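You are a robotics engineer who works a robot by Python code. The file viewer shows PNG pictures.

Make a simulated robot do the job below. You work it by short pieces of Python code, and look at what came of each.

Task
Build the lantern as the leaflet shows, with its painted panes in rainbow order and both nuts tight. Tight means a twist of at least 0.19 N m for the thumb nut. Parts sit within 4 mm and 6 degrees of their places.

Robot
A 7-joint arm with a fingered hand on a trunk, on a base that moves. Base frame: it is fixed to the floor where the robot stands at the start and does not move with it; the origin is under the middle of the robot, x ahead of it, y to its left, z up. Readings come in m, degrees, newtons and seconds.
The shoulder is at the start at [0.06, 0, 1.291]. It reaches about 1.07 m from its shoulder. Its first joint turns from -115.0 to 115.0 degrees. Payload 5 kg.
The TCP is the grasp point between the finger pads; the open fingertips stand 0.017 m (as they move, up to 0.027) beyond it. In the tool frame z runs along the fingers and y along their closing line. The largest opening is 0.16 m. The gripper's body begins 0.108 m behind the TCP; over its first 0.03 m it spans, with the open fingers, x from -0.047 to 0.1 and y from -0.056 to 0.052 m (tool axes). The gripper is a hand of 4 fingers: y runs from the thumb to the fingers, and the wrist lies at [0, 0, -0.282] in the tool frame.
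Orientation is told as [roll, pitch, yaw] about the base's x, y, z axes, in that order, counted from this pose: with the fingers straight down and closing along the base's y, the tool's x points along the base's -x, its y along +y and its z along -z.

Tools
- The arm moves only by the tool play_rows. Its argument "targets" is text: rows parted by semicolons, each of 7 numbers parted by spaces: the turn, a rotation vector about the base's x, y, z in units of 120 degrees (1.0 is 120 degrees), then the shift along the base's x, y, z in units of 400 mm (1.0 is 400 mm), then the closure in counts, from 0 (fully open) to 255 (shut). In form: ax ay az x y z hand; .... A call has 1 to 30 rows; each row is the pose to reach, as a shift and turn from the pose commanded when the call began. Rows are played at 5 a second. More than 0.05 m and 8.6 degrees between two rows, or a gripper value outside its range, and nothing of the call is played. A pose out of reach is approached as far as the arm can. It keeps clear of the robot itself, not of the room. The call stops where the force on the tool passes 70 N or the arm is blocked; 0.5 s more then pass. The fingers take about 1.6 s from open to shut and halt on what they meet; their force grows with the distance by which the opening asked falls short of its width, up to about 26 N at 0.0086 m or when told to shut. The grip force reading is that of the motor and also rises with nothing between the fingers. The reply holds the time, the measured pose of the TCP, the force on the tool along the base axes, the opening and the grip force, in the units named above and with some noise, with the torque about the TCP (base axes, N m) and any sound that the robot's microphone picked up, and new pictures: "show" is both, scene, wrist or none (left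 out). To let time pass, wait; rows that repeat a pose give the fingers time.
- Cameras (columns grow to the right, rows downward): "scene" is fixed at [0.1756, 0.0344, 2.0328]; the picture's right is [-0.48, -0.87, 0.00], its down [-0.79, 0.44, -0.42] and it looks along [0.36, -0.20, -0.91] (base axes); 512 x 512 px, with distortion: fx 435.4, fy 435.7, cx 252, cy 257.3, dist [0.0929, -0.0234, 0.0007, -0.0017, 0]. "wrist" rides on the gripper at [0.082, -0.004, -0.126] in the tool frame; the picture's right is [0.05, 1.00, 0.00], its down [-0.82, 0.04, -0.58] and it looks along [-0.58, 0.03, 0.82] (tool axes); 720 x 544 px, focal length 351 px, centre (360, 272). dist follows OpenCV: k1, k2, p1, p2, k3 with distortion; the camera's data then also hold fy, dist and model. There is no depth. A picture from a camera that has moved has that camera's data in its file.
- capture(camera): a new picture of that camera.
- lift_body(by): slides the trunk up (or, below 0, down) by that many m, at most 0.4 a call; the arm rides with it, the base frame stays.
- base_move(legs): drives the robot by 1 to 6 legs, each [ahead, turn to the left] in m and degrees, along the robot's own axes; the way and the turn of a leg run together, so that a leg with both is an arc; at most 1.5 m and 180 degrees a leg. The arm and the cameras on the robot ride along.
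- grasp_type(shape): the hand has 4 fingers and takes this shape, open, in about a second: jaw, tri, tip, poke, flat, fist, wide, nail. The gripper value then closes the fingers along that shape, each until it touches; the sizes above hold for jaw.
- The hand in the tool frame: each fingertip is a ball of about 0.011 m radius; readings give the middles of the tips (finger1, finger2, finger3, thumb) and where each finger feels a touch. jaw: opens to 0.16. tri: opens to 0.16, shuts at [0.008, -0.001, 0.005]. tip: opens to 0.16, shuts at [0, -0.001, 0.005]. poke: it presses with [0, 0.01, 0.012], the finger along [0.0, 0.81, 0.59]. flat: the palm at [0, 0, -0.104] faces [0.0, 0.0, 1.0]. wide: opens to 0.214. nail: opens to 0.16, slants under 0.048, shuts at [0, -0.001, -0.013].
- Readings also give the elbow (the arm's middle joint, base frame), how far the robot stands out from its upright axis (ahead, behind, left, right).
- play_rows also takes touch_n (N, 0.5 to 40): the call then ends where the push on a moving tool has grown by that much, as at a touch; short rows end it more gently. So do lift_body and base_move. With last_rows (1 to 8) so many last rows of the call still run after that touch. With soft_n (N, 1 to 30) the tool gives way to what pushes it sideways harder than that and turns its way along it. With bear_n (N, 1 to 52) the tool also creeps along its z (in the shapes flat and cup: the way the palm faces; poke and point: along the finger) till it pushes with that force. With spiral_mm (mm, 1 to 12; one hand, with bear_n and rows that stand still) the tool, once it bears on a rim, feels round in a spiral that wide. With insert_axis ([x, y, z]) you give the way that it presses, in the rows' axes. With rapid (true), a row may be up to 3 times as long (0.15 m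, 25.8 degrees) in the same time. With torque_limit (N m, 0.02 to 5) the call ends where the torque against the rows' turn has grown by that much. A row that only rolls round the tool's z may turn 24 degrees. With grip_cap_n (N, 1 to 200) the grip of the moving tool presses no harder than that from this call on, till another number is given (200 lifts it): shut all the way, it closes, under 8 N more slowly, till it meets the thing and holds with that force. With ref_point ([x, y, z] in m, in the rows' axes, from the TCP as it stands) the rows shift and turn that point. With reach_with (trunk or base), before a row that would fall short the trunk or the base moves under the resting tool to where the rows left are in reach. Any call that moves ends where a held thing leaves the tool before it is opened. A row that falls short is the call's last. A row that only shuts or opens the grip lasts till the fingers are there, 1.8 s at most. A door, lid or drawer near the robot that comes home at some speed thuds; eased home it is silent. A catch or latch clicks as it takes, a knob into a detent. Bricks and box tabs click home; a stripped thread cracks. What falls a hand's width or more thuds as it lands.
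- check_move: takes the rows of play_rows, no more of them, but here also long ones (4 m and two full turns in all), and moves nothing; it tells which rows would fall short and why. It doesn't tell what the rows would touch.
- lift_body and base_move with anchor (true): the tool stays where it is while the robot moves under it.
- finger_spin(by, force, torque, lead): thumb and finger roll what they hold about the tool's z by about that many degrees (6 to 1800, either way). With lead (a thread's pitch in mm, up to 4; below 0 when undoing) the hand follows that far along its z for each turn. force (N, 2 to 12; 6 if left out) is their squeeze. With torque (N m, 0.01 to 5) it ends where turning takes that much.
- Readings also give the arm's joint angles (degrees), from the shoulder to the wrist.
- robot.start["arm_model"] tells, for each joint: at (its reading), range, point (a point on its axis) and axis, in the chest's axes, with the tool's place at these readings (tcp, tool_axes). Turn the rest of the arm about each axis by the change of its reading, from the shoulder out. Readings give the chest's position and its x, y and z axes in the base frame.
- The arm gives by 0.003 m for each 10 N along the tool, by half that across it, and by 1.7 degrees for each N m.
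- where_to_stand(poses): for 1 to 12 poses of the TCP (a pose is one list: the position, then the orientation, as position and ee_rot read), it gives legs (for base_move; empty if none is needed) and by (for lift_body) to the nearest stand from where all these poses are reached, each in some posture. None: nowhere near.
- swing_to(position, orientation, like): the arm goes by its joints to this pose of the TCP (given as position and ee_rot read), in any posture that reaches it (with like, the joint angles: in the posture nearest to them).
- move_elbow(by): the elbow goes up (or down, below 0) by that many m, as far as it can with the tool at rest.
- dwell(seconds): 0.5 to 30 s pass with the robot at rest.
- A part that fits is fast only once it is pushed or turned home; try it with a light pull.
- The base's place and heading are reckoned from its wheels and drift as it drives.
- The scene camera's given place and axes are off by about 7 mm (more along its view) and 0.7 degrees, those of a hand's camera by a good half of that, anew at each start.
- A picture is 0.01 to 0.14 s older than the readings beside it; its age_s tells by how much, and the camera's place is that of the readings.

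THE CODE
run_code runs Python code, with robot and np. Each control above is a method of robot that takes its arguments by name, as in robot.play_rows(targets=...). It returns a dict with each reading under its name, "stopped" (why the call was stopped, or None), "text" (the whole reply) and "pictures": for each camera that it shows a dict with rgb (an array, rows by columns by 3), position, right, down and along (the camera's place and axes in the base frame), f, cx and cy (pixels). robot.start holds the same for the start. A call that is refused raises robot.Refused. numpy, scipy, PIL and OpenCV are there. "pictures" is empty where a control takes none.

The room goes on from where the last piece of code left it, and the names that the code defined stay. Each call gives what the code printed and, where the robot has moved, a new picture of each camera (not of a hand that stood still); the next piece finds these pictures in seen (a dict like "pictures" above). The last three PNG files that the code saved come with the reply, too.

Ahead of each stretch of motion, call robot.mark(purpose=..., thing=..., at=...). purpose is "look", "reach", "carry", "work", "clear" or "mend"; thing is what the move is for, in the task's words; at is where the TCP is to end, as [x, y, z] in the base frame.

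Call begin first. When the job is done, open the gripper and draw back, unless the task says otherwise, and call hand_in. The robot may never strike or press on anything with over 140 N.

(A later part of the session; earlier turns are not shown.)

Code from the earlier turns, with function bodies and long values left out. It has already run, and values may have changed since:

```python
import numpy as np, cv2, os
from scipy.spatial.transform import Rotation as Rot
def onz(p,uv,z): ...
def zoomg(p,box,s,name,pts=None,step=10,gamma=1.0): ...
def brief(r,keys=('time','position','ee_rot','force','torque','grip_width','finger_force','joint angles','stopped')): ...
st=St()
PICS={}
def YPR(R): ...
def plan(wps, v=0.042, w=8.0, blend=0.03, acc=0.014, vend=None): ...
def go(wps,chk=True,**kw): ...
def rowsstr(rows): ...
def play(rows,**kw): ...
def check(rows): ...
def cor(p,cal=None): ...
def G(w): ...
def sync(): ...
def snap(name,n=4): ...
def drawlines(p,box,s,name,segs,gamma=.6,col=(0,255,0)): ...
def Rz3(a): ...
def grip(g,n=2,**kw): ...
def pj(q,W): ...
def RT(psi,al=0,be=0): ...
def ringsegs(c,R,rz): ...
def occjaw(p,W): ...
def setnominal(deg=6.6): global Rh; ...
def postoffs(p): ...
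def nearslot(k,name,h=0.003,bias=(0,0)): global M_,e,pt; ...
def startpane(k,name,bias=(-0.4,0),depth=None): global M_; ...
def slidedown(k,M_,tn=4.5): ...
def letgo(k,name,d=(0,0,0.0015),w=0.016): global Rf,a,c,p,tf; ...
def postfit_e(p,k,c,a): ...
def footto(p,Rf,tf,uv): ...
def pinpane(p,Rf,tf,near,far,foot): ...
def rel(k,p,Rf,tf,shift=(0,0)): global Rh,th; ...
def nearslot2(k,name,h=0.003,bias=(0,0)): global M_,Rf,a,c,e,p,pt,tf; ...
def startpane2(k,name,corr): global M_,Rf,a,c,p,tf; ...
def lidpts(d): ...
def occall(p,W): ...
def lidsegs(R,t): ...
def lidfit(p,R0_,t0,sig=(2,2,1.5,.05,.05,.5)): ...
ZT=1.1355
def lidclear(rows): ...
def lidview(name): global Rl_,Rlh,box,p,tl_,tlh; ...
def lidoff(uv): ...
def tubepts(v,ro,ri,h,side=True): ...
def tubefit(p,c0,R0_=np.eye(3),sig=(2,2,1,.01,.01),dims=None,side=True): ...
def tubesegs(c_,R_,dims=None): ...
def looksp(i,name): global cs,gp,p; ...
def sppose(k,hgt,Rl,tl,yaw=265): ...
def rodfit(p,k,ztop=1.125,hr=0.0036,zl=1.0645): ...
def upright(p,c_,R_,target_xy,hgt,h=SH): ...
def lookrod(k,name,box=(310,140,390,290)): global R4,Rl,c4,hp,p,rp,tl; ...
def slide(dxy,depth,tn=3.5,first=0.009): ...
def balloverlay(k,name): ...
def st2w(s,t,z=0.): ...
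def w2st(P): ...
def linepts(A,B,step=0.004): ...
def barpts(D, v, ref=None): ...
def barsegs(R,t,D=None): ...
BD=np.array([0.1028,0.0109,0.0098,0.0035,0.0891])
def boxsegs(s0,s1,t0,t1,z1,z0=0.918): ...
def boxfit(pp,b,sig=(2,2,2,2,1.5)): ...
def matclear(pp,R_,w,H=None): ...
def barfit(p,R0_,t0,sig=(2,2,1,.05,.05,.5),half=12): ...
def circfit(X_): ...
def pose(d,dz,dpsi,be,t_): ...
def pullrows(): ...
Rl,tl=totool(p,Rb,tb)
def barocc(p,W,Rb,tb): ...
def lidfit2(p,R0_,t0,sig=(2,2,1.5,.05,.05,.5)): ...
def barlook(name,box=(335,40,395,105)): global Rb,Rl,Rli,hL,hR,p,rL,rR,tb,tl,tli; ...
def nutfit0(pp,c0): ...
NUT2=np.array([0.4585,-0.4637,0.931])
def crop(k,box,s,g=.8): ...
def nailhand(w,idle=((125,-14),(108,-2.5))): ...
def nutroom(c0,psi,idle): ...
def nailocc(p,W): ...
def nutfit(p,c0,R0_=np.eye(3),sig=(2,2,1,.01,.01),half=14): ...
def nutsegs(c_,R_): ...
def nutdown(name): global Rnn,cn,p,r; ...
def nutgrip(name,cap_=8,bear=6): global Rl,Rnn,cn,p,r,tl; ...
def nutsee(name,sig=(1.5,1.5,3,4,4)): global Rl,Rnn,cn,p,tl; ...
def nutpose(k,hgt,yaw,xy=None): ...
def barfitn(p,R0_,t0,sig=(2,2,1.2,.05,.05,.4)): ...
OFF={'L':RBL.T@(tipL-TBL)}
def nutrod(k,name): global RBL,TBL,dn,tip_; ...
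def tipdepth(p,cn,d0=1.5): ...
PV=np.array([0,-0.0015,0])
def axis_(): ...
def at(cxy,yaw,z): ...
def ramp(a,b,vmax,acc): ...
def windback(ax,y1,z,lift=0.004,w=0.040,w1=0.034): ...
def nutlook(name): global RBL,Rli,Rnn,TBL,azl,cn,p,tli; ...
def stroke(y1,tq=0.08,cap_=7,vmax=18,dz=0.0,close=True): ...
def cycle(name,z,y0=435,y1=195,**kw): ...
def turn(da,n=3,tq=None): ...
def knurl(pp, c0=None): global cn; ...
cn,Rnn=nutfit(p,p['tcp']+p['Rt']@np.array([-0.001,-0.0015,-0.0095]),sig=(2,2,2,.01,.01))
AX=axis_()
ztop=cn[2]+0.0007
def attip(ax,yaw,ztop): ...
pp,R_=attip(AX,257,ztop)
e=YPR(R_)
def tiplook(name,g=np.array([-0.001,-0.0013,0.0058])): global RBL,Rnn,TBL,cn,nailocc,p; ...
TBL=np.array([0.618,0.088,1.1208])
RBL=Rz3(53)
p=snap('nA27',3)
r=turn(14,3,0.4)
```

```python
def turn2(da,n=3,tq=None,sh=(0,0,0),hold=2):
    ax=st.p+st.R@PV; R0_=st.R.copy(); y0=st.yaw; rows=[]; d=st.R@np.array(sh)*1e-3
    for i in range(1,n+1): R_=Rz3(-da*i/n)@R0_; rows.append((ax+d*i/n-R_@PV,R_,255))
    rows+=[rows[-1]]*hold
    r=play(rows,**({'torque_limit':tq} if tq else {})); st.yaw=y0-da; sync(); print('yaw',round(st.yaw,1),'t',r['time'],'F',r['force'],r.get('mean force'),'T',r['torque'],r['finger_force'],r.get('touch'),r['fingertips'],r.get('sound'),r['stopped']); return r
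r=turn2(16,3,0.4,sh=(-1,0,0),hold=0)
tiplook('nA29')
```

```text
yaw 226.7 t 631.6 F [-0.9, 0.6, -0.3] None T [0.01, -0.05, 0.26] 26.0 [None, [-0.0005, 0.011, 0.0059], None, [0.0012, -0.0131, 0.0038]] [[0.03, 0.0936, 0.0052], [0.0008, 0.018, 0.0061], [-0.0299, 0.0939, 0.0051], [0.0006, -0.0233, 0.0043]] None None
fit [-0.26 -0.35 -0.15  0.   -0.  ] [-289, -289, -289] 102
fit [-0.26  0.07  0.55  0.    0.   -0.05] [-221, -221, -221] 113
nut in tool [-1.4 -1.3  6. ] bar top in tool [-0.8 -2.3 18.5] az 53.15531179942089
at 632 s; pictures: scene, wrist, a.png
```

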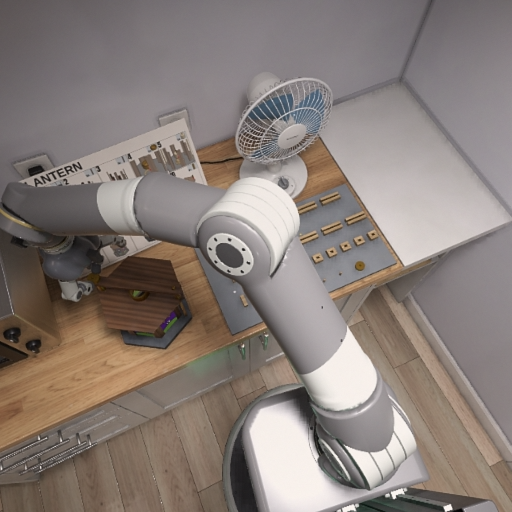

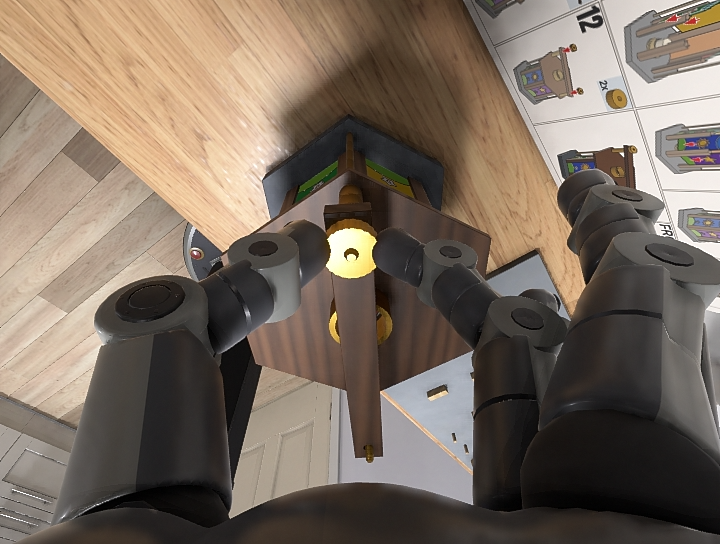

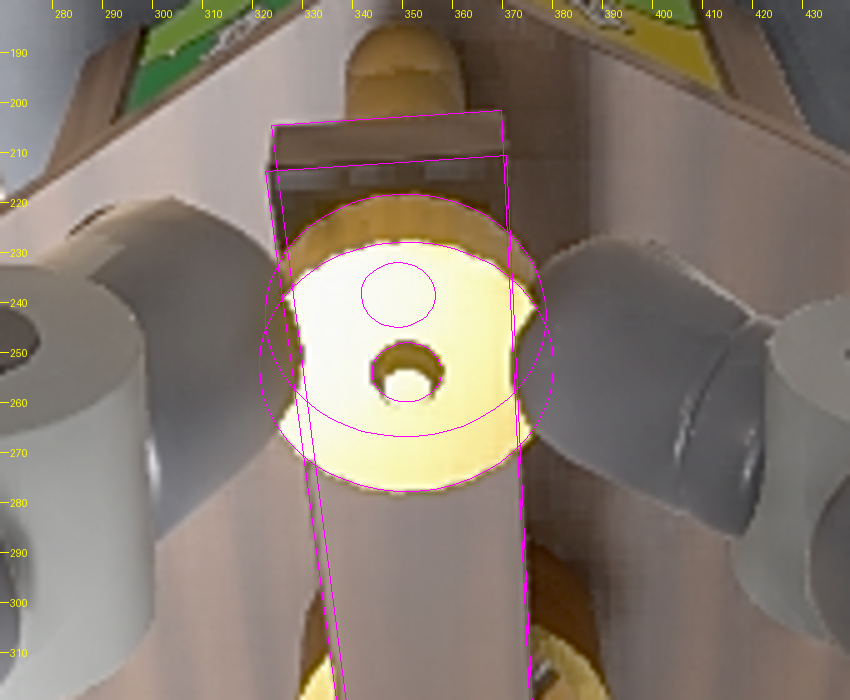

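```python
r=turn2(5,2,0.4,hold=0)
p=snap('nA30',3)
print(r['text'])
```

```text
yaw 222.0 t 632.8 F [0.5, 1.7, 0.3] None T [-0.02, -0.04, 0.29] 26.2 [None, [-0.0011, 0.0107, 0.0055], None, [0.0011, -0.0139, 0.0034]] [[0.0295, 0.0937, 0.0049], [0.0008, 0.018, 0.0061], [-0.0299, 0.0939, 0.0051], [0.0006, -0.0233, 0.0043]] None None
time: 632.8
position: [0.6736, 0.1581, 1.1383]
ee_rot: [1.2, 0.0, -138.0]
force: [0.5, 1.7, 0.3]
torque: [-0.02, -0.04, 0.29]
grip_width: 0.0196
finger_force: 26.2
shape: tip
fingertips: [[0.0295, 0.0937, 0.0049], [0.0008, 0.018, 0.0061], [-0.0299, 0.0939, 0.0051], [0.0006, -0.0233, 0.0043]]
touch: [-, [-0.0011, 0.0107, 0.0055], -, [0.0011, -0.0139, 0.0034]]
joint angles: [-20.3, 39.7, 33.0, 84.8, -45.0, 73.4, 72.9]
elbow: [0.4001, -0.0799, 1.5716]
joints allow a turn about the tool's z of: [210.0, -250.0]
trunk travel left (down, up): [-0.903, 0.087]
robot x, y, heading: [0.074, -0.1222, -13.4]
stands out: [0.631, 0.302, 0.512, 0.345]
chest position: [0.0724, -0.123, 1.2943]
chest axes: [[0.973, -0.2307, -0.0002], [0.2307, 0.973, -0.0004], [0.0003, 0.0004, 1.0]]
at 633 s; pictures: scene, wrist
```

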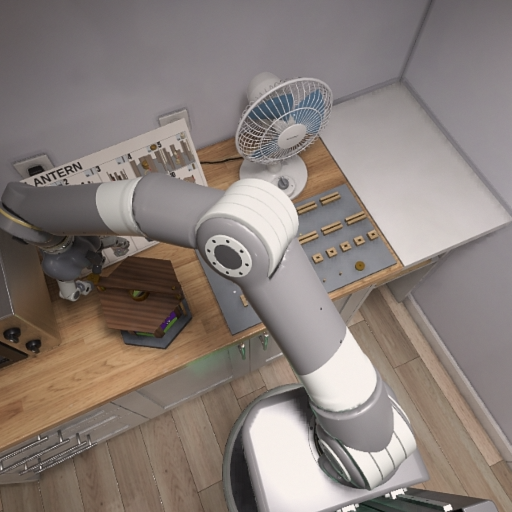

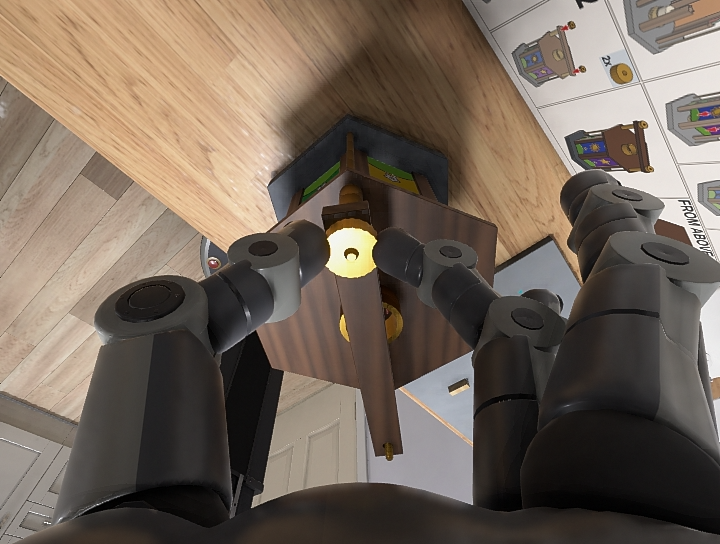

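```python
p_up=np.r_[st.p[:2]+[-0.004,-0.012],1.185]
robot.mark(purpose='clear',thing='thumb nut',at=list(p_up))
rows=[(st.p.copy(),st.R.copy(),G(0.036))]
r=play(rows); sync(); print(r['time'],r['force'],r['torque'],r.get('touch'))
tiplook('nA31')
r=go([(st.p+[0,0,0.022],None,G(0.05)),(p_up,218,G(0.09))],blend=0.015); sync(); brief(r)
r=robot.grasp_type(shape='nail'); st.last=r; st.g=0; sync(); brief(r)
print(NUT2, [ (psi,nutroom(NUT2,psi,0)) for psi in (130,140,150)] if False else '')
```

```text
635.0 [0.1, -0.7, 0.5] [-0.01, 0.01, 0.01] None
fit [ 0.03  0.17 -0.44  0.   -0.  ] [-374, -374, -374] 133
fit [-2.14  0.37  3.18  0.    0.01 -0.09] [-225, -225, -209] 110
nut in tool [-0.9 -1.4  6.2] bar top in tool [-2.7 -1.4 14.7] az 53.06365104607459
{'time': 636.7, 'position': [0.6695, 0.1457, 1.1854], 'ee_rot': [0.0, -0.2, -141.7], 'force': [-0.7, -0.1, 0.6], 'torque': [0.01, -0.02, -0.01], 'grip_width': 0.088, 'finger_force': 0.1, 'joint angles': [-18.6, 35.7, 33.1, 83.7, -42.7, 79.0, 70.9], 'stopped': None}
{'time': 637.6, 'position': [0.6695, 0.1457, 1.1853], 'ee_rot': [0.0, -0.1, -141.7], 'force': [-0.2, 0.3, -0.4], 'torque': [0.0, -0.03, 0.0], 'grip_width': 0.1595, 'finger_force': 0.1, 'joint angles': [-18.7, 35.7, 33.1, 83.7, -42.7, 79.0, 70.9], 'stopped': None}
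[ 0.4585 -0.4637  0.931 ] 
at 638 s; pictures: scene, wrist, a.png
```

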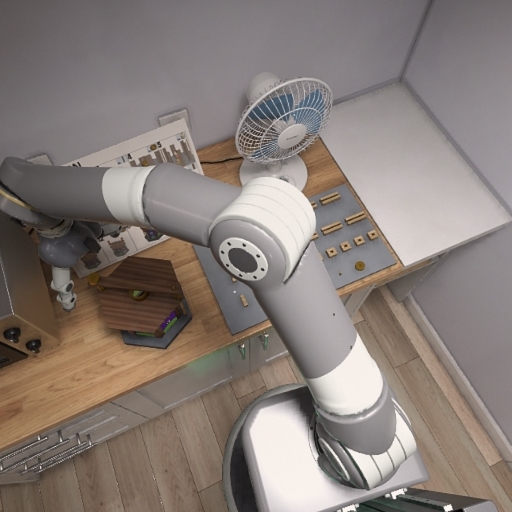

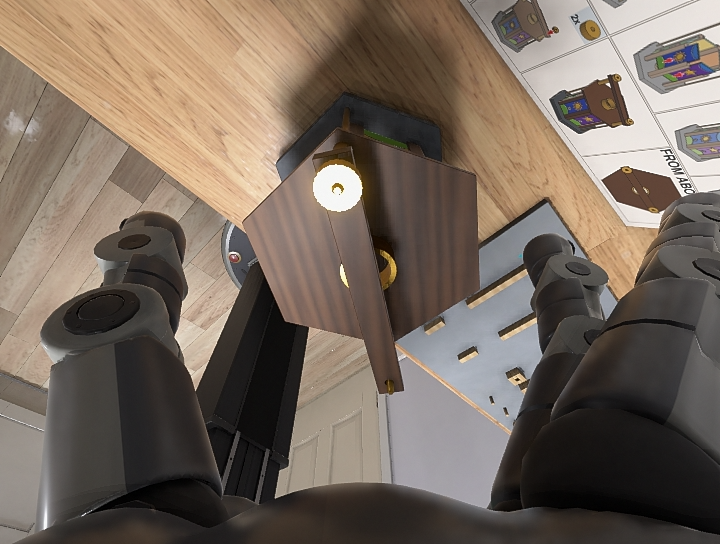

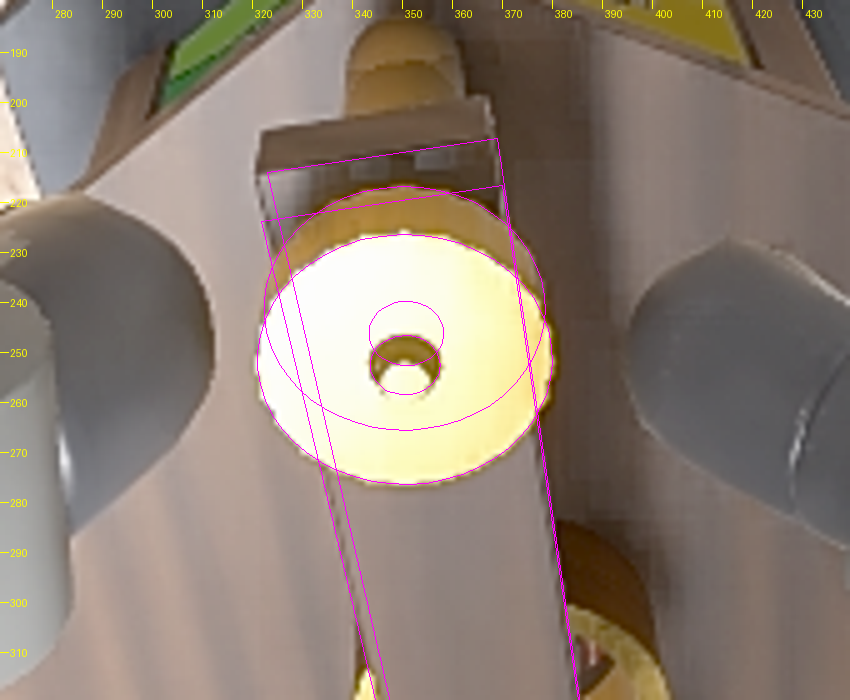

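```python
TBL=TBL-RBL@np.array([-2.14,0.37,3.18])*1e-3 if False else TBL
print(TBL,BD,OFF,ZT)
p=snap('nB0',5)
```

```text
[0.6166 0.0861 1.1242] [0.1028 0.0109 0.0098 0.0035 0.0891] {'L': array([ 0.0891, -0.0002,  0.014 ])} 1.1355
at 638 s; pictures: none, as the robot has not moved
```

```python
TBL=TBL-np.array([0,0,0.00318])-RBL@np.array([-2.14,0.37,0])*1e-3
p=PICS['nA31']; RBL,TBL=barfitn(p,RBL,TBL,sig=(1.5,1.5,.6,.05,.05,.5)); print(TBL,np.degrees(np.arctan2(RBL[1,0],RBL[0,0])))
p=PICS['nB0']; RBL,TBL=barfitn(p,RBL,TBL,sig=(2,2,1,.05,.05,.5)); print(TBL,np.degrees(np.arctan2(RBL[1,0],RBL[0,0])), TBL+RBL@[0.0891,0,0],TBL-RBL@[0.0891,0,0])
drawlines(p,(270,120,460,410),3,'a.png',barsegs(RBL,TBL),col=(255,0,255))
R_=RT(140,0,0); gp=NUT2-[0,0,0.012]-R_@np.array([-0.0012,-0.0013,0.0013]); hv=gp+[0,0,0.028]; print(hv)
wps=[(np.array([0.585,-0.09,1.18]),192,G(0.09)),(np.r_[hv[:2],1.02],141,G(0.04)),(hv,140,G(0.035))]
rows,yaw=plan(wps,v=0.06,w=8,blend=[0.1,0.05],acc=0.018); print(len(rows),check(rows))
for p_,R2,g in rows: print(p_.round(3),round(YPR(R2)[0],1),round(g))
```

```text
fit [ 0.81  0.41  0.06  0.   -0.   -0.15] [-208, -208, -208] 110
[0.6183 0.0885 1.1211] 52.91396701014075
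fit [-3.94 -1.8   1.98  0.    0.01 -0.08] [-192, -192, -192] 95
[0.6174 0.0842 1.1231] 52.837564468911154 [0.6712 0.1552 1.123 ] [0.5635 0.0132 1.1231]
[ 0.4586 -0.4655  0.9483]
16 every row is in reach
fingertips at the last pose, as now bent (base frame): [[0.401, -0.578, 0.962], [0.4, -0.533, 0.942], [0.354, -0.54, 0.963], [0.516, -0.396, 0.942]]
[0.666 0.132 1.185] -143.1 6
[0.656 0.103 1.184] -146.3 19
[0.64  0.06  1.183] -151.2 40
[0.621 0.008 1.182] -157.0 65
[ 0.602 -0.045  1.179] -163.0 88
[ 0.583 -0.096  1.169] -169.3 108
[ 0.566 -0.147  1.155] -175.8 123
[ 0.549 -0.196  1.135] 177.6 134
[ 0.533 -0.245  1.114] 171.0 144
[ 0.517 -0.293  1.093] 164.4 155
[ 0.5   -0.342  1.073] 157.8 165
[ 0.484 -0.391  1.052] 151.1 175
[ 0.468 -0.439  1.029] 144.6 186
[ 0.459 -0.463  0.991] 140.9 194
[ 0.459 -0.465  0.962] 140.2 198
[ 0.459 -0.465  0.948] 140.0 199
at 638 s; pictures: scene, wrist, a.png
```

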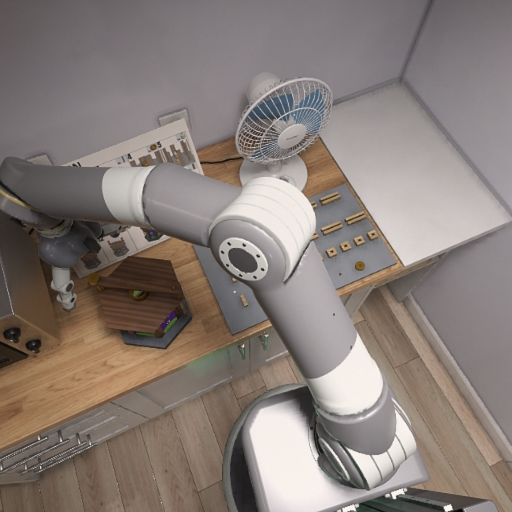

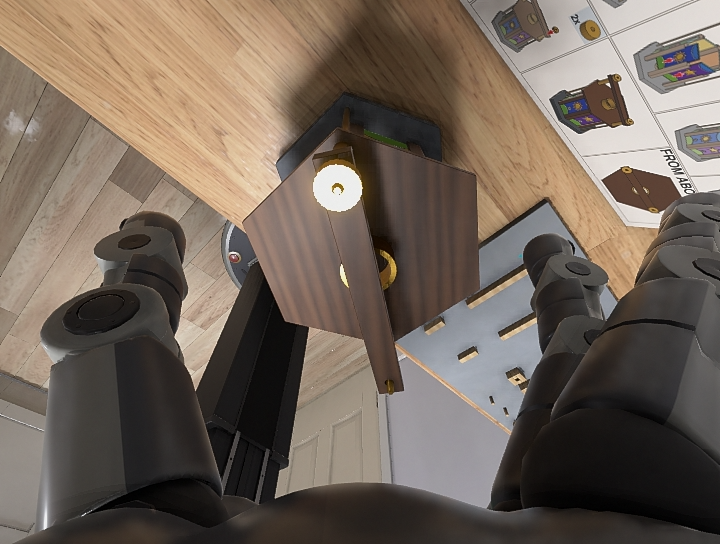

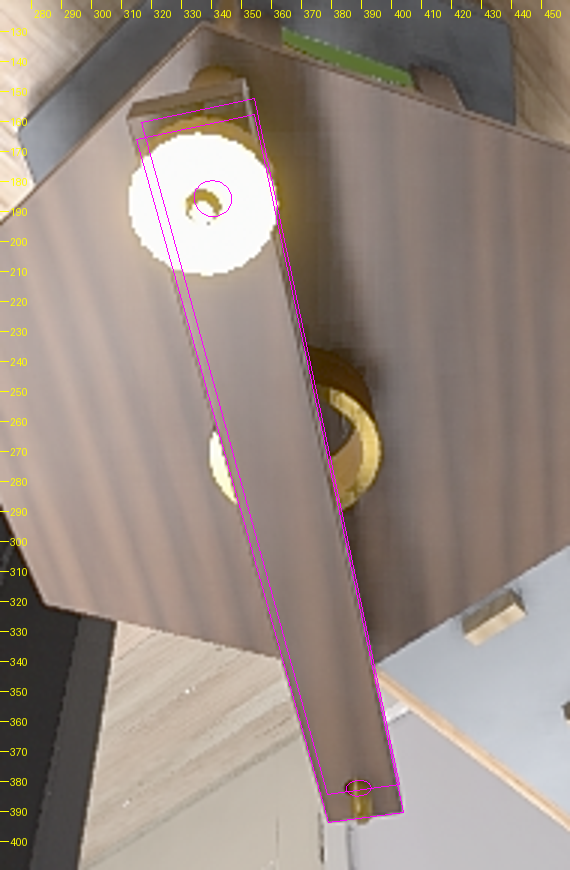

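```python
TBL=np.array([0.6183,0.0885,1.1211]); RBL=Rz3(53.0)
robot.mark(purpose='reach',thing='thumb nut',at=list(gp))
r=go(wps,v=0.06,w=8,blend=[0.1,0.05],acc=0.018); sync(); brief(r)
p=snap('nB1',5); cn,Rnn=nutfit(p,NUT2,sig=(4,4,1,.01,.01),half=26); print(cn,'in tool',p['Rt'].T@(cn-p['tcp'])*1e3); drawlines(p,(270,150,440,320),5,'a.png',nutsegs(cn,Rnn),col=(255,0,255))
```

```text
{'time': 641.3, 'position': [0.4575, -0.4647, 0.9473], 'ee_rot': [0.0, 0.1, 139.6], 'force': [0.0, -0.7, 0.2], 'torque': [-0.01, -0.04, -0.03], 'grip_width': 0.0331, 'finger_force': 0.0, 'joint angles': [35.3, 38.0, 4.0, 118.6, -13.0, 27.1, 83.6], 'stopped': None}
fit [-0.52  2.02 -0.49  0.    0.  ] [-247, -247, -247] 133
[ 0.458  -0.4617  0.9305] in tool [-1.6097 -3.2167 16.9272]
at 641 s; pictures: scene, wrist, a.png
```

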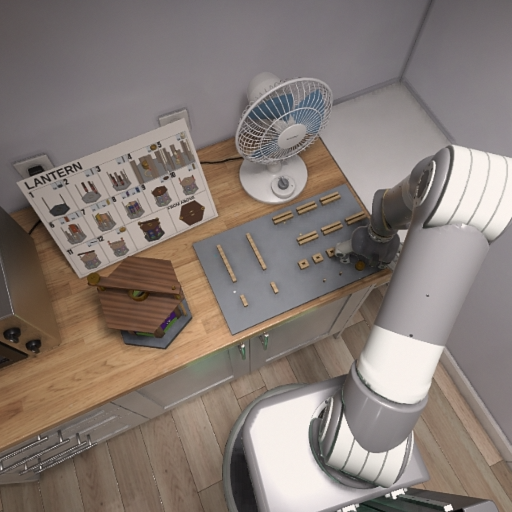

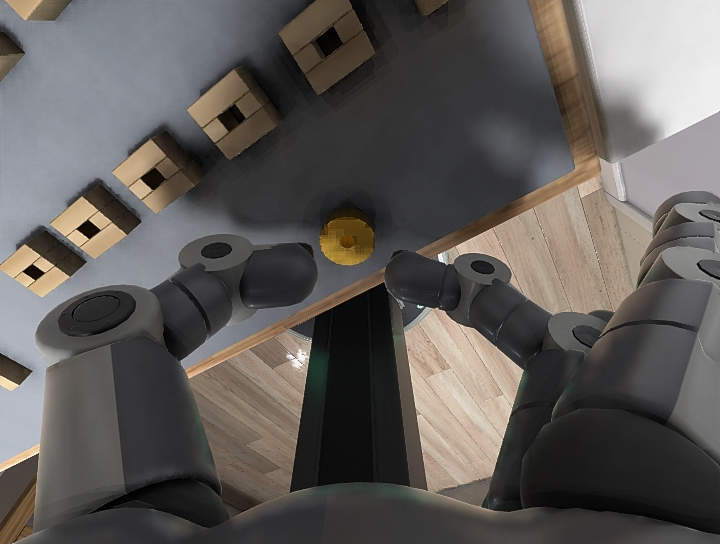

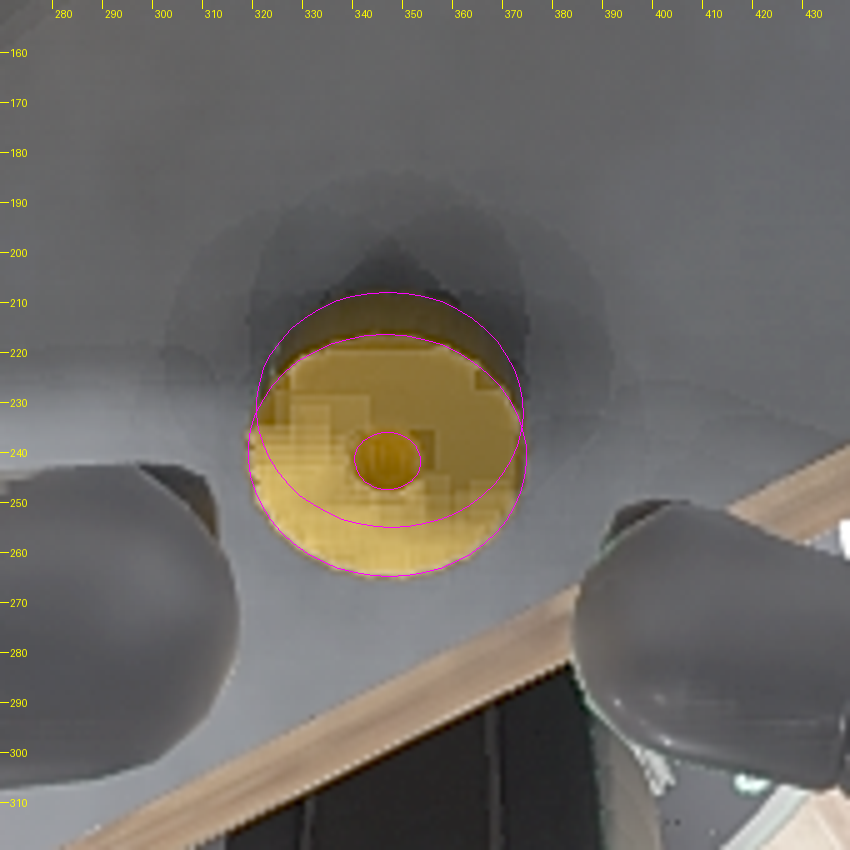

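```python
print(nutroom(cn,139.6,((125,-14),(108,-2.5))))
nutdown('nB2')
```

```text
(np.float64(9.0), 9)
[  0.9615   1.727  -27.6251]
643.5 [-0.7, 0.2, 1.7] [None, [-0.0026, 0.0211, -0.0016], None, [-0.0003, -0.0281, -0.0008]] [[0.0297, 0.1247, -0.0154], [-0.0002, 0.0278, -0.0113], [-0.03, 0.125, -0.0148], [-0.0003, -0.0285, -0.0136]] 0.0336 stopped in row 8: the force on the tool changed by as much as was asked; the commanded pose now lies on the row's line, as far along as the tool got
fit [ 0.2   0.58  0.11  0.   -0.  ] [-225, -225, -225] 132
[ 0.4582 -0.4611  0.9306] in tool [ -0.9946   0.1283 -10.2172]
at 643 s; pictures: scene, wrist, a.png
```

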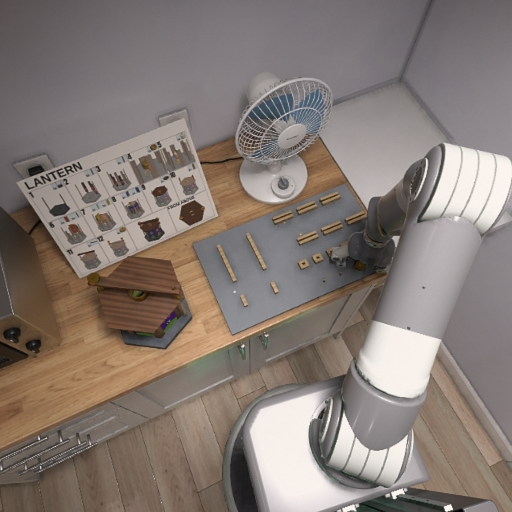

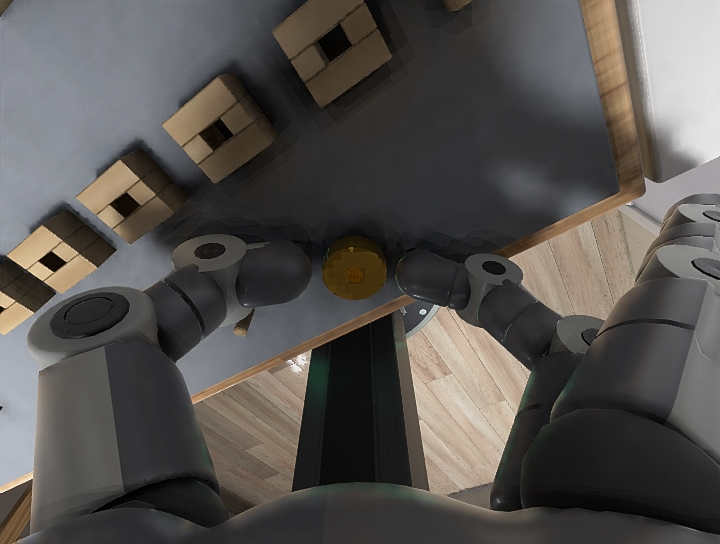

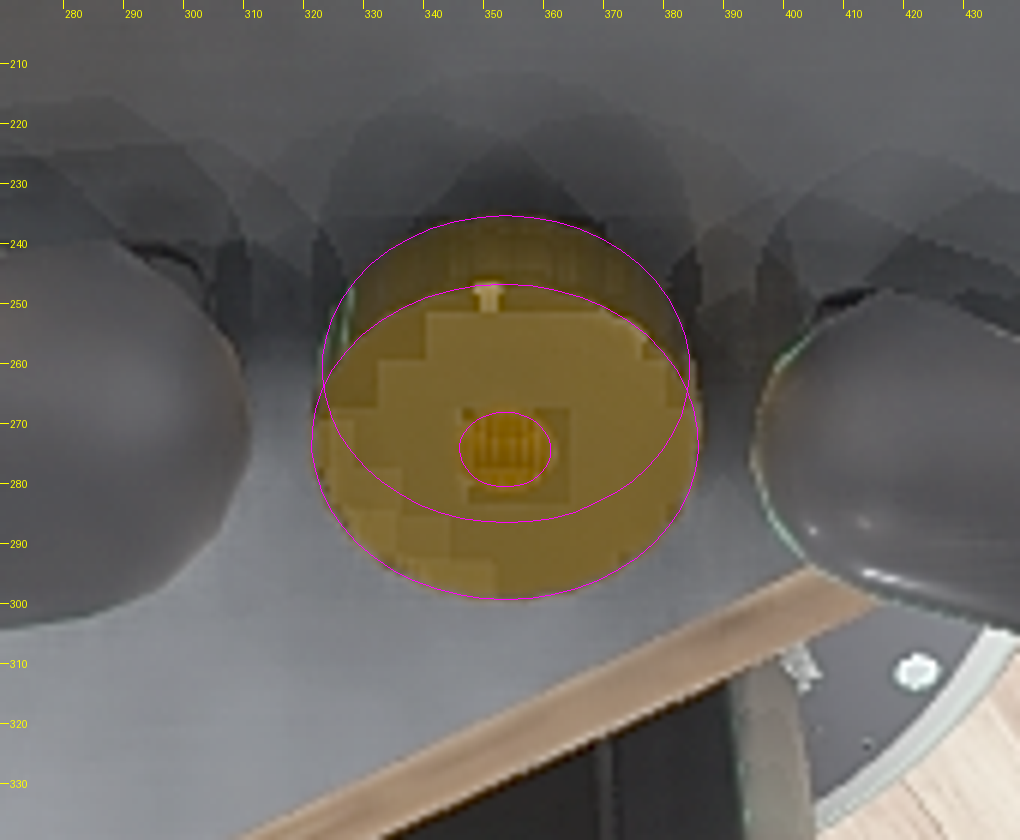

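```python
sep=nutgrip('nB3'); drawlines(p,(270,200,440,340),6,'a.png',nutsegs(cn,Rnn),col=(255,0,255))
```

```text
645.2 [0.6, -0.4, 3.9] [None, [-0.0004, 0.0118, -0.011], None, [0.0, -0.0169, -0.0111]] [[0.0293, 0.1142, -0.0061], [-0.0001, 0.0189, -0.0127], [-0.0299, 0.113, -0.0047], [-0.0002, -0.0236, -0.0149]] 8.4 sep 42.49999999999999
fit [ 2.11 -0.12 -0.25 -0.17 -0.21] [-176, -176, -176] 104
in tool [ -1.483   -1.6436 -11.0027] [-0.0037  0.003   1.    ]
at 645 s; pictures: scene, wrist, a.png
```

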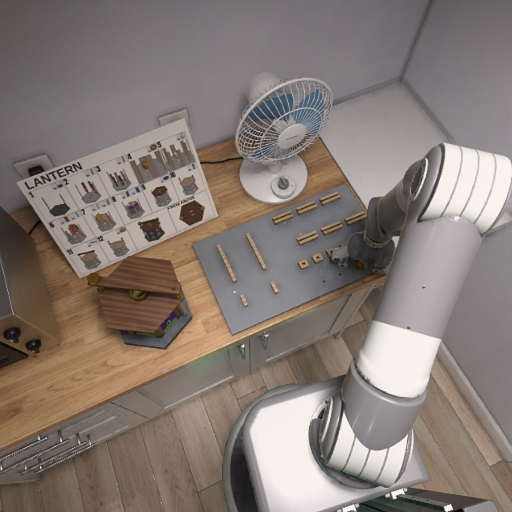

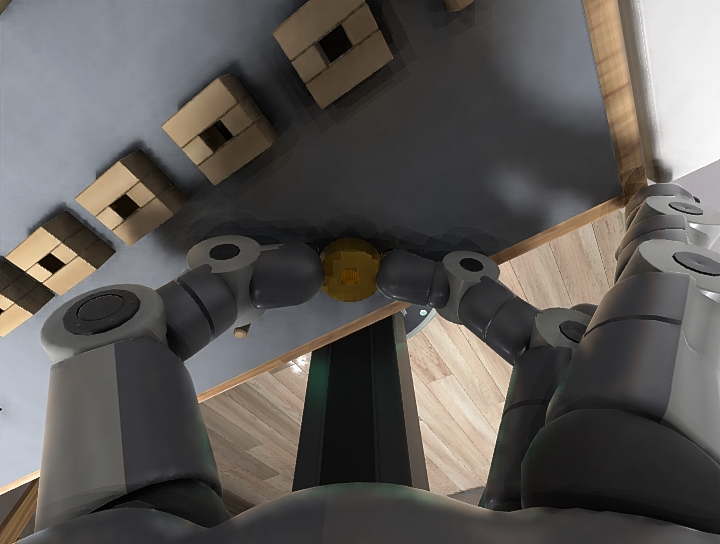

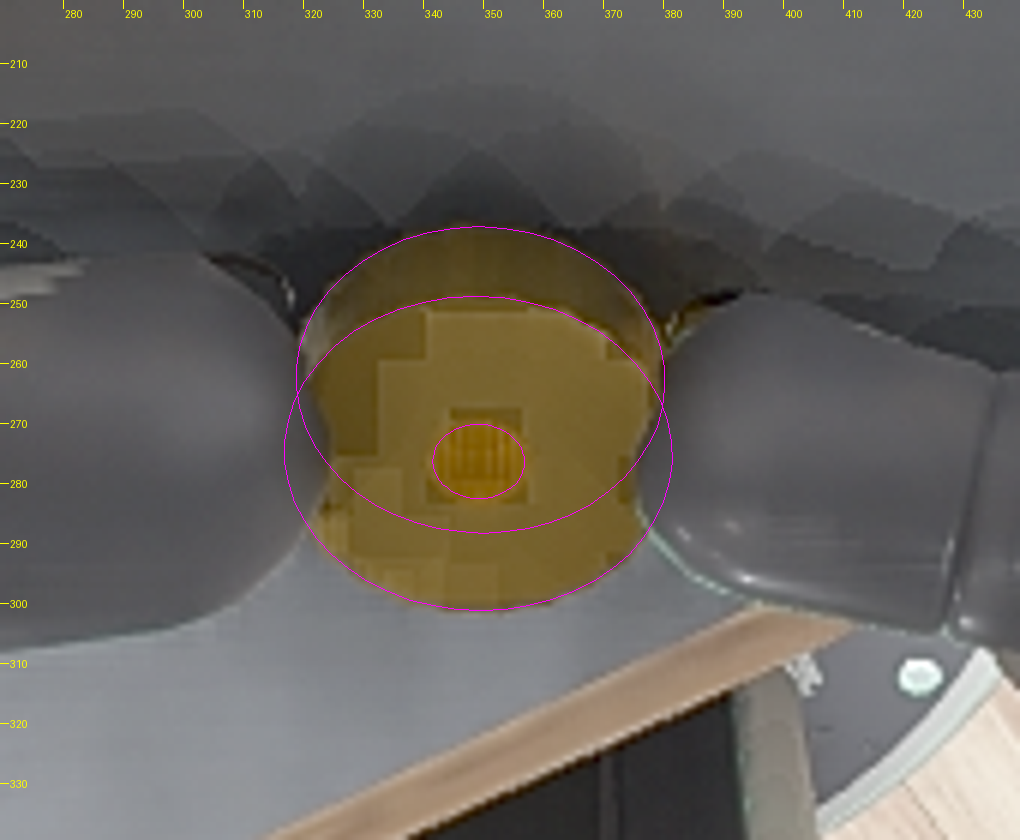

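```python
RODR=(TBL-RBL@[0.0891,0,0])[:2]; print(RODR)
robot.mark(purpose='carry',thing='thumb nut',at=[RODR[0],RODR[1],1.127])
p0=st.p.copy(); R_=st.R.copy()
r=play([(p0+[0,0,z],R_,255) for z in (0.003,0.009,0.016,0.021)]); sync(); print(r['time'],r['force'],r.get('touch'),r['fingertips'],r['finger_force'])
nutsee('nB4')
```

```text
[0.5647 0.0173]
646.4 [0.5, 0.0, -0.6] [None, [0.0003, 0.0109, -0.0116], None, [-0.0006, -0.0134, -0.0141]] [[0.0301, 0.0966, 0.0021], [0.0, 0.0194, -0.012], [-0.0299, 0.1074, -0.0021], [-0.0007, -0.024, -0.0139]] 8.1
fit [-0.08 -0.27 -0.84  0.95  0.14] [-200, -200, -200] 107
[ 0.4576 -0.4594  0.9493] in tool [ -1.3677  -1.3858 -10.1667] axis [ 0.001  -0.0148  0.9999]
at 646 s; pictures: scene, wrist, a.png
```

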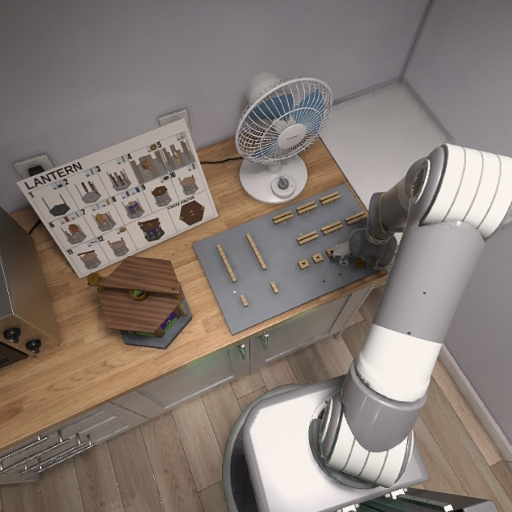

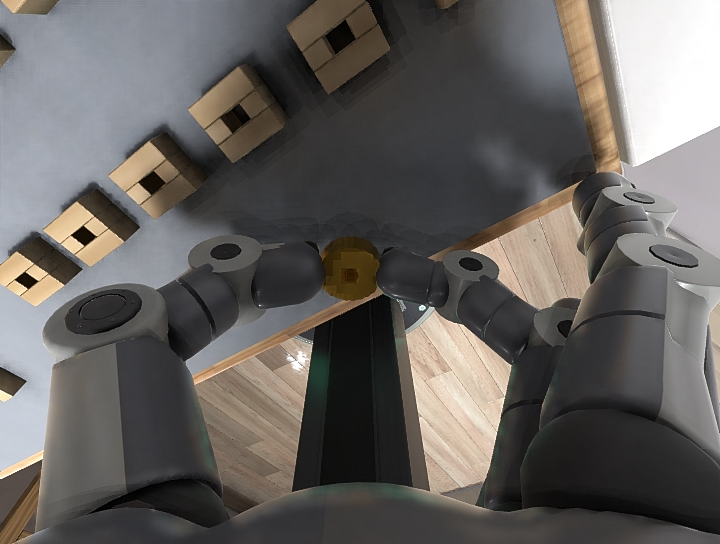

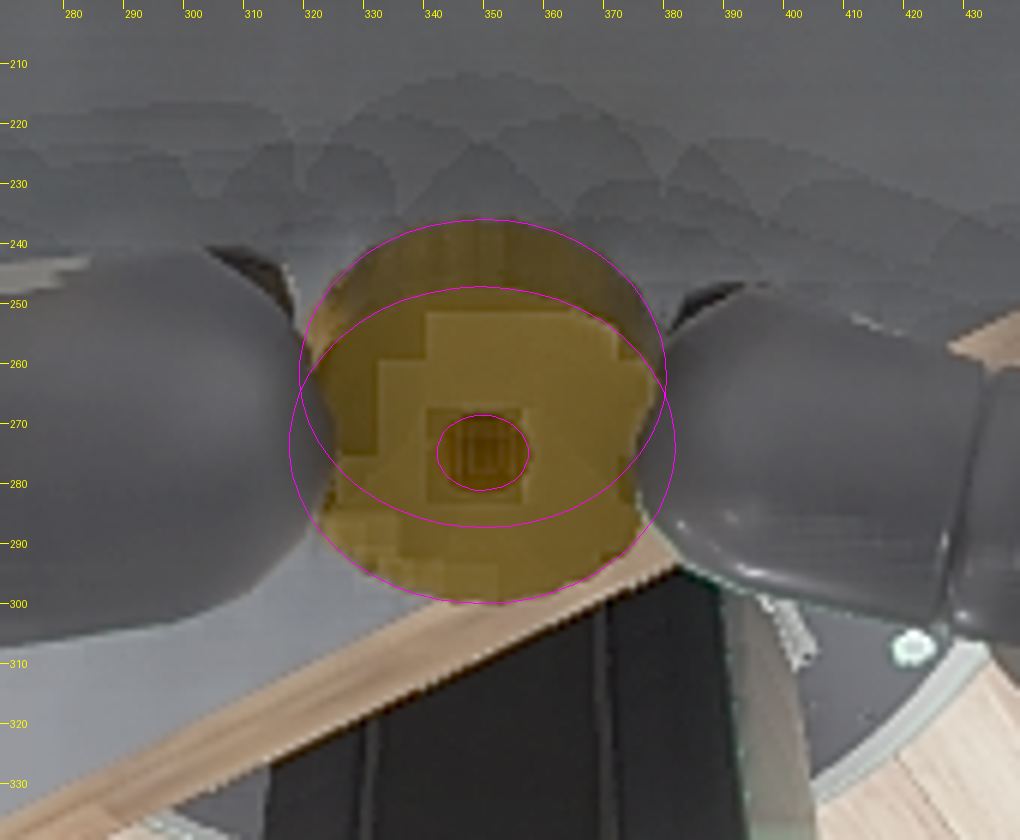

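```python
hp,he=nutpose('R',0.028,283,RODR); print(hp,he)
wps=[(np.array([0.468,-0.43,1.03]),152,None),(np.array([0.548,-0.09,1.18]),262,None),(hp,he,None)]
rows,yaw=plan(wps,v=0.042,w=8,blend=[0.06,0.06],acc=0.014); print(len(rows),check(rows))
for p_,R2,g in rows[::2]: print(p_.round(3),round(YPR(R2)[0]%360,1),round(g))
# range test
rr=rows[::4]+[rows[-1]]+[(*at(RODR,y_,1.124),255) for y_ in range(280,0,-15)]
print(len(rr)); print(robot.check_move(targets=rowsstr(rr))['text'])
```

```text
[0.5658 0.0191 1.1654] [283.0045   0.7531   0.6792]
21 every row is in reach
fingertips at the last pose, as now bent (base frame): [[0.655, 0.07, 1.164], [0.586, 0.023, 1.178], [0.679, 0.014, 1.167], [0.544, 0.014, 1.179]]
[ 0.459 -0.458  0.95 ] 141.2 255
[ 0.467 -0.433  1.007] 150.5 255
[ 0.478 -0.386  1.049] 166.3 255
[ 0.49  -0.337  1.071] 182.1 255
[ 0.501 -0.288  1.093] 197.9 255
[ 0.513 -0.239  1.114] 213.7 255
[ 0.524 -0.191  1.136] 229.4 255
[ 0.536 -0.142  1.157] 245.2 255
[ 0.548 -0.087  1.172] 261.0 255
[ 0.56  -0.016  1.17 ] 276.2 255
[0.566 0.019 1.165] 283.0 255
26
every row is in reach
fingertips at the last pose, as now bent (base frame): [[0.52, 0.109, 1.121], [0.563, 0.038, 1.136], [0.577, 0.13, 1.125], [0.57, -0.005, 1.138]]
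at 646 s; pictures: scene, wrist
```

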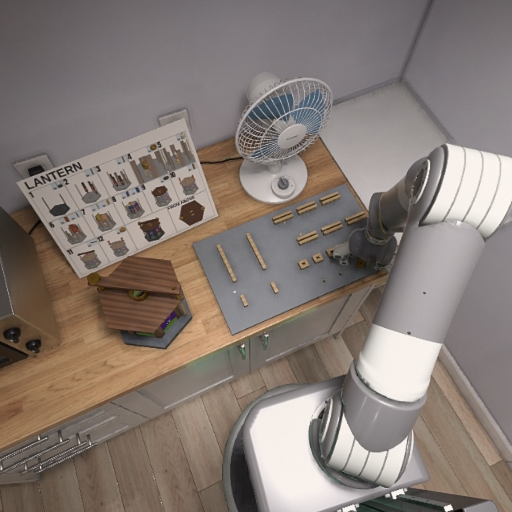

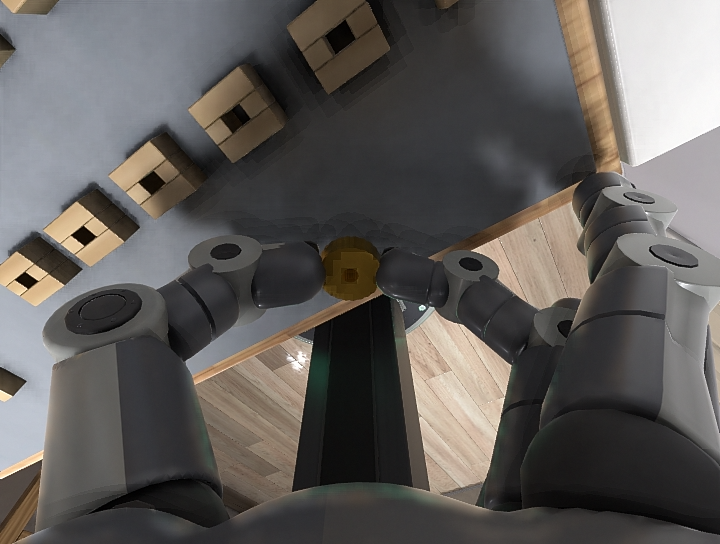

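```python
r=go(wps,v=0.042,w=8,blend=[0.06,0.06],acc=0.014); sync(); brief(r); print(r['fingertips'],r['joints allow a turn about the tool\'s z of'] if 'joints allow a turn about the tool\'s z of' in r else '')
nutsee('nB5'); RBL,TBL=barfitn(p,RBL,TBL,sig=(2,2,.8,.05,.05,.4)); print(TBL,np.degrees(np.arctan2(RBL[1,0],RBL[0,0])))
tip_=TBL+RBL@[-0.0891,0,0.014]
drawlines(p,(280,130,440,320),5,'a.png',nutsegs(cn,Rnn)+ringsegs(tip_,np.eye(3),[(.002,0)])+barsegs(RBL,TBL),col=(255,0,255))
uv=pj(cor(p),tip_).round().astype(int); zoomg(p,(uv[0]-20,uv[1]-26,uv[0]+20,uv[1]+14),20,'b.png',gamma=.8,step=2); print(uv)
```

```text
{'time': 651.0, 'position': [0.5666, 0.0195, 1.164], 'ee_rot': [0.4, 1.0, -77.4], 'force': [0.0, 1.0, -0.2], 'torque': [-0.02, 0.04, -0.01], 'grip_width': 0.0191, 'finger_force': 8.4, 'joint angles': [8.3, 18.8, 47.0, 115.3, -32.7, 61.1, 4.7], 'stopped': None}
[[0.0296, 0.0949, 0.004], [0.0, 0.0194, -0.012], [-0.0303, 0.1072, -0.0017], [-0.0007, -0.024, -0.0139]] [180.0, -200.0]
fit [-0.12  0.14  0.14  0.35  0.03] [-254, -254, -254] 107
[0.5655 0.0167 1.1747] in tool [ -1.2011  -1.4734 -10.3056] axis [ 0.0057 -0.0092  0.9999]
fit [-2.14 -1.15  1.18 -0.    0.01  0.78] [-196, -196, -196] 119
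[0.6179 0.0861 1.1223] 53.77652838697323
[349 235]
at 651 s; pictures: scene, wrist, a.png, b.png
```

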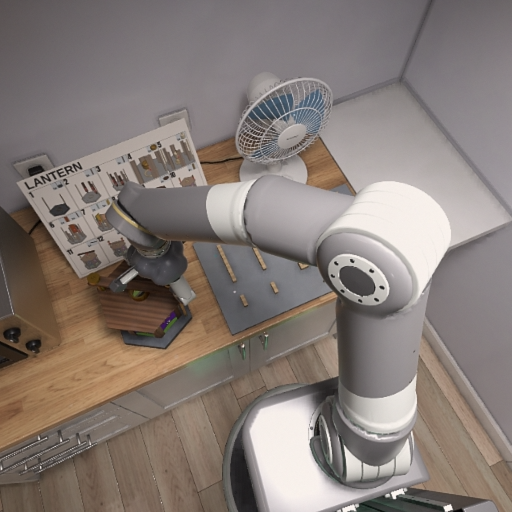

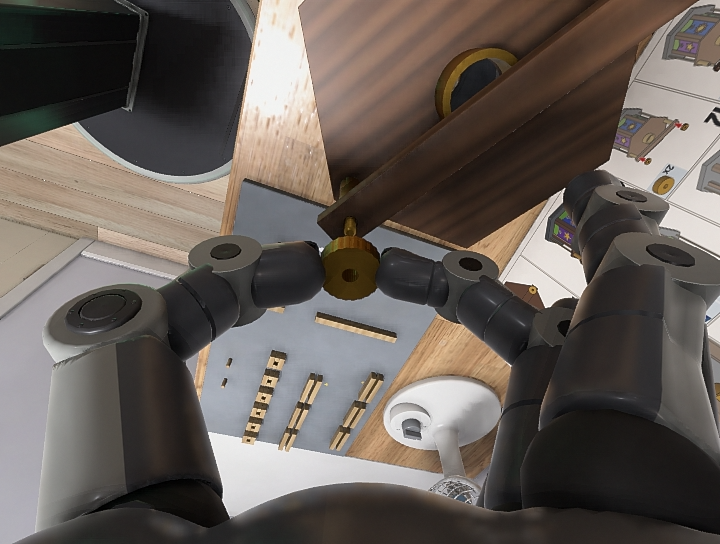

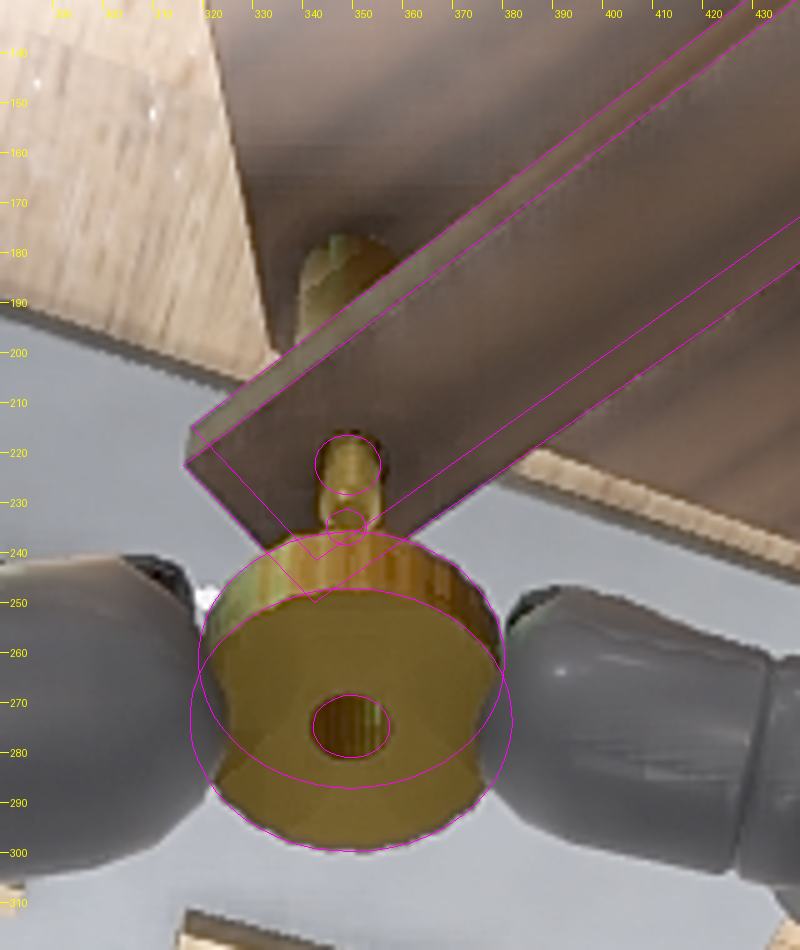

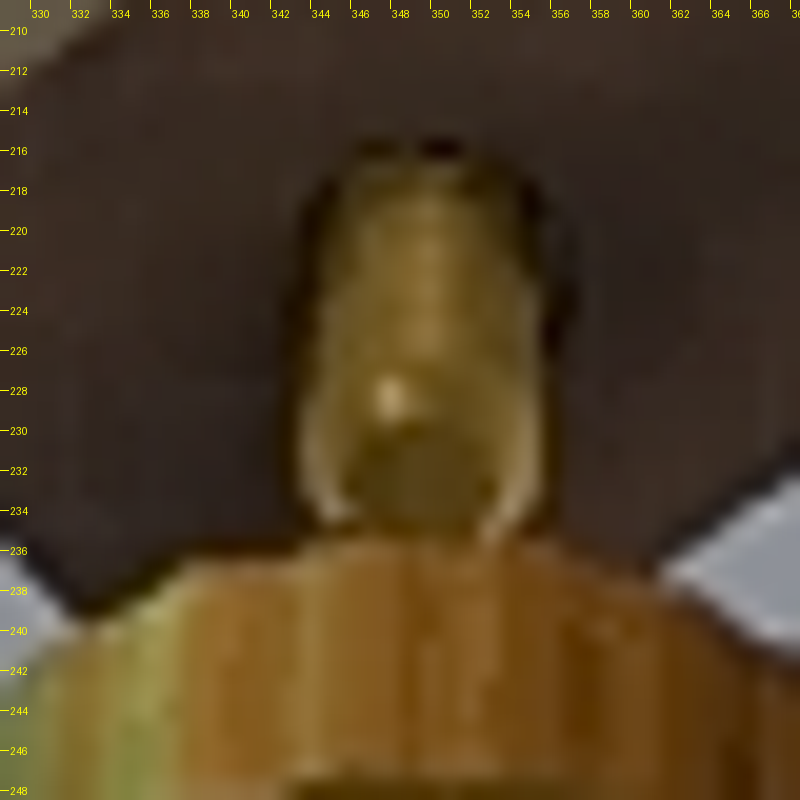

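```python
q=cor(p)
t1=onz(q,(349.5,232.8),1.1355); h1=onz(q,(349.7,221.8),TBL[2]); print(t1,h1,TBL+RBL@[-0.0891,0,0], pj(q,tip_), pj(q,TBL+RBL@[-0.0891,0,0]))
```

```text
[0.5654 0.0151 1.1355] [0.5655 0.0147 1.1223] [0.5653 0.0142 1.1223] [348.7866 235.012 ] [349.0873 222.5417]
at 651 s; pictures: none, as the robot has not moved
```

```python
tip_=np.array([0.5654,0.0149,1.1355]); OFF['R']=RBL.T@(tip_-TBL); print(OFF['R'])
dn=tip_-(cn+Rnn@[0,0,-0.012]); print(dn*1e3)
p0=st.p.copy(); R_=st.R.copy(); Rc=Rot.from_rotvec(0.6*np.cross(Rnn[:,2],[0,0,1])).as_matrix()@R_
tgt=cn+dn+[0,0,0.0035]-Rc@tl
r=play([(p0+(tgt-p0)*np.array([min(1,f*1.6),min(1,f*1.6),f]),Rc,255) for f in (0.25,0.6,0.87,1.0)]); sync(); print(r['time'],r['force'])
nutrod('R','nB6')
```

```text
[-0.0885  0.0003  0.0132]
[ -0.0368  -1.8783 -27.2139]
652.1 [0.8, 0.1, -0.5]
fit [-0.06  0.2   0.3   0.15  0.27] [-260, -260, -260] 107
[0.5679 0.0142 1.1525] in tool [ -0.993   -1.4836 -10.6023] axis [ 0.0018 -0.0064  1.    ]
fit [-0.22 -0.7   0.86 -0.    0.01  0.24] [-182, -182, -182] 110
tip [0.5661 0.0141 1.1364] tip - nut foot mm [-1.8 -0.2 -4.2]
at 652 s; pictures: scene, wrist, a.png
```

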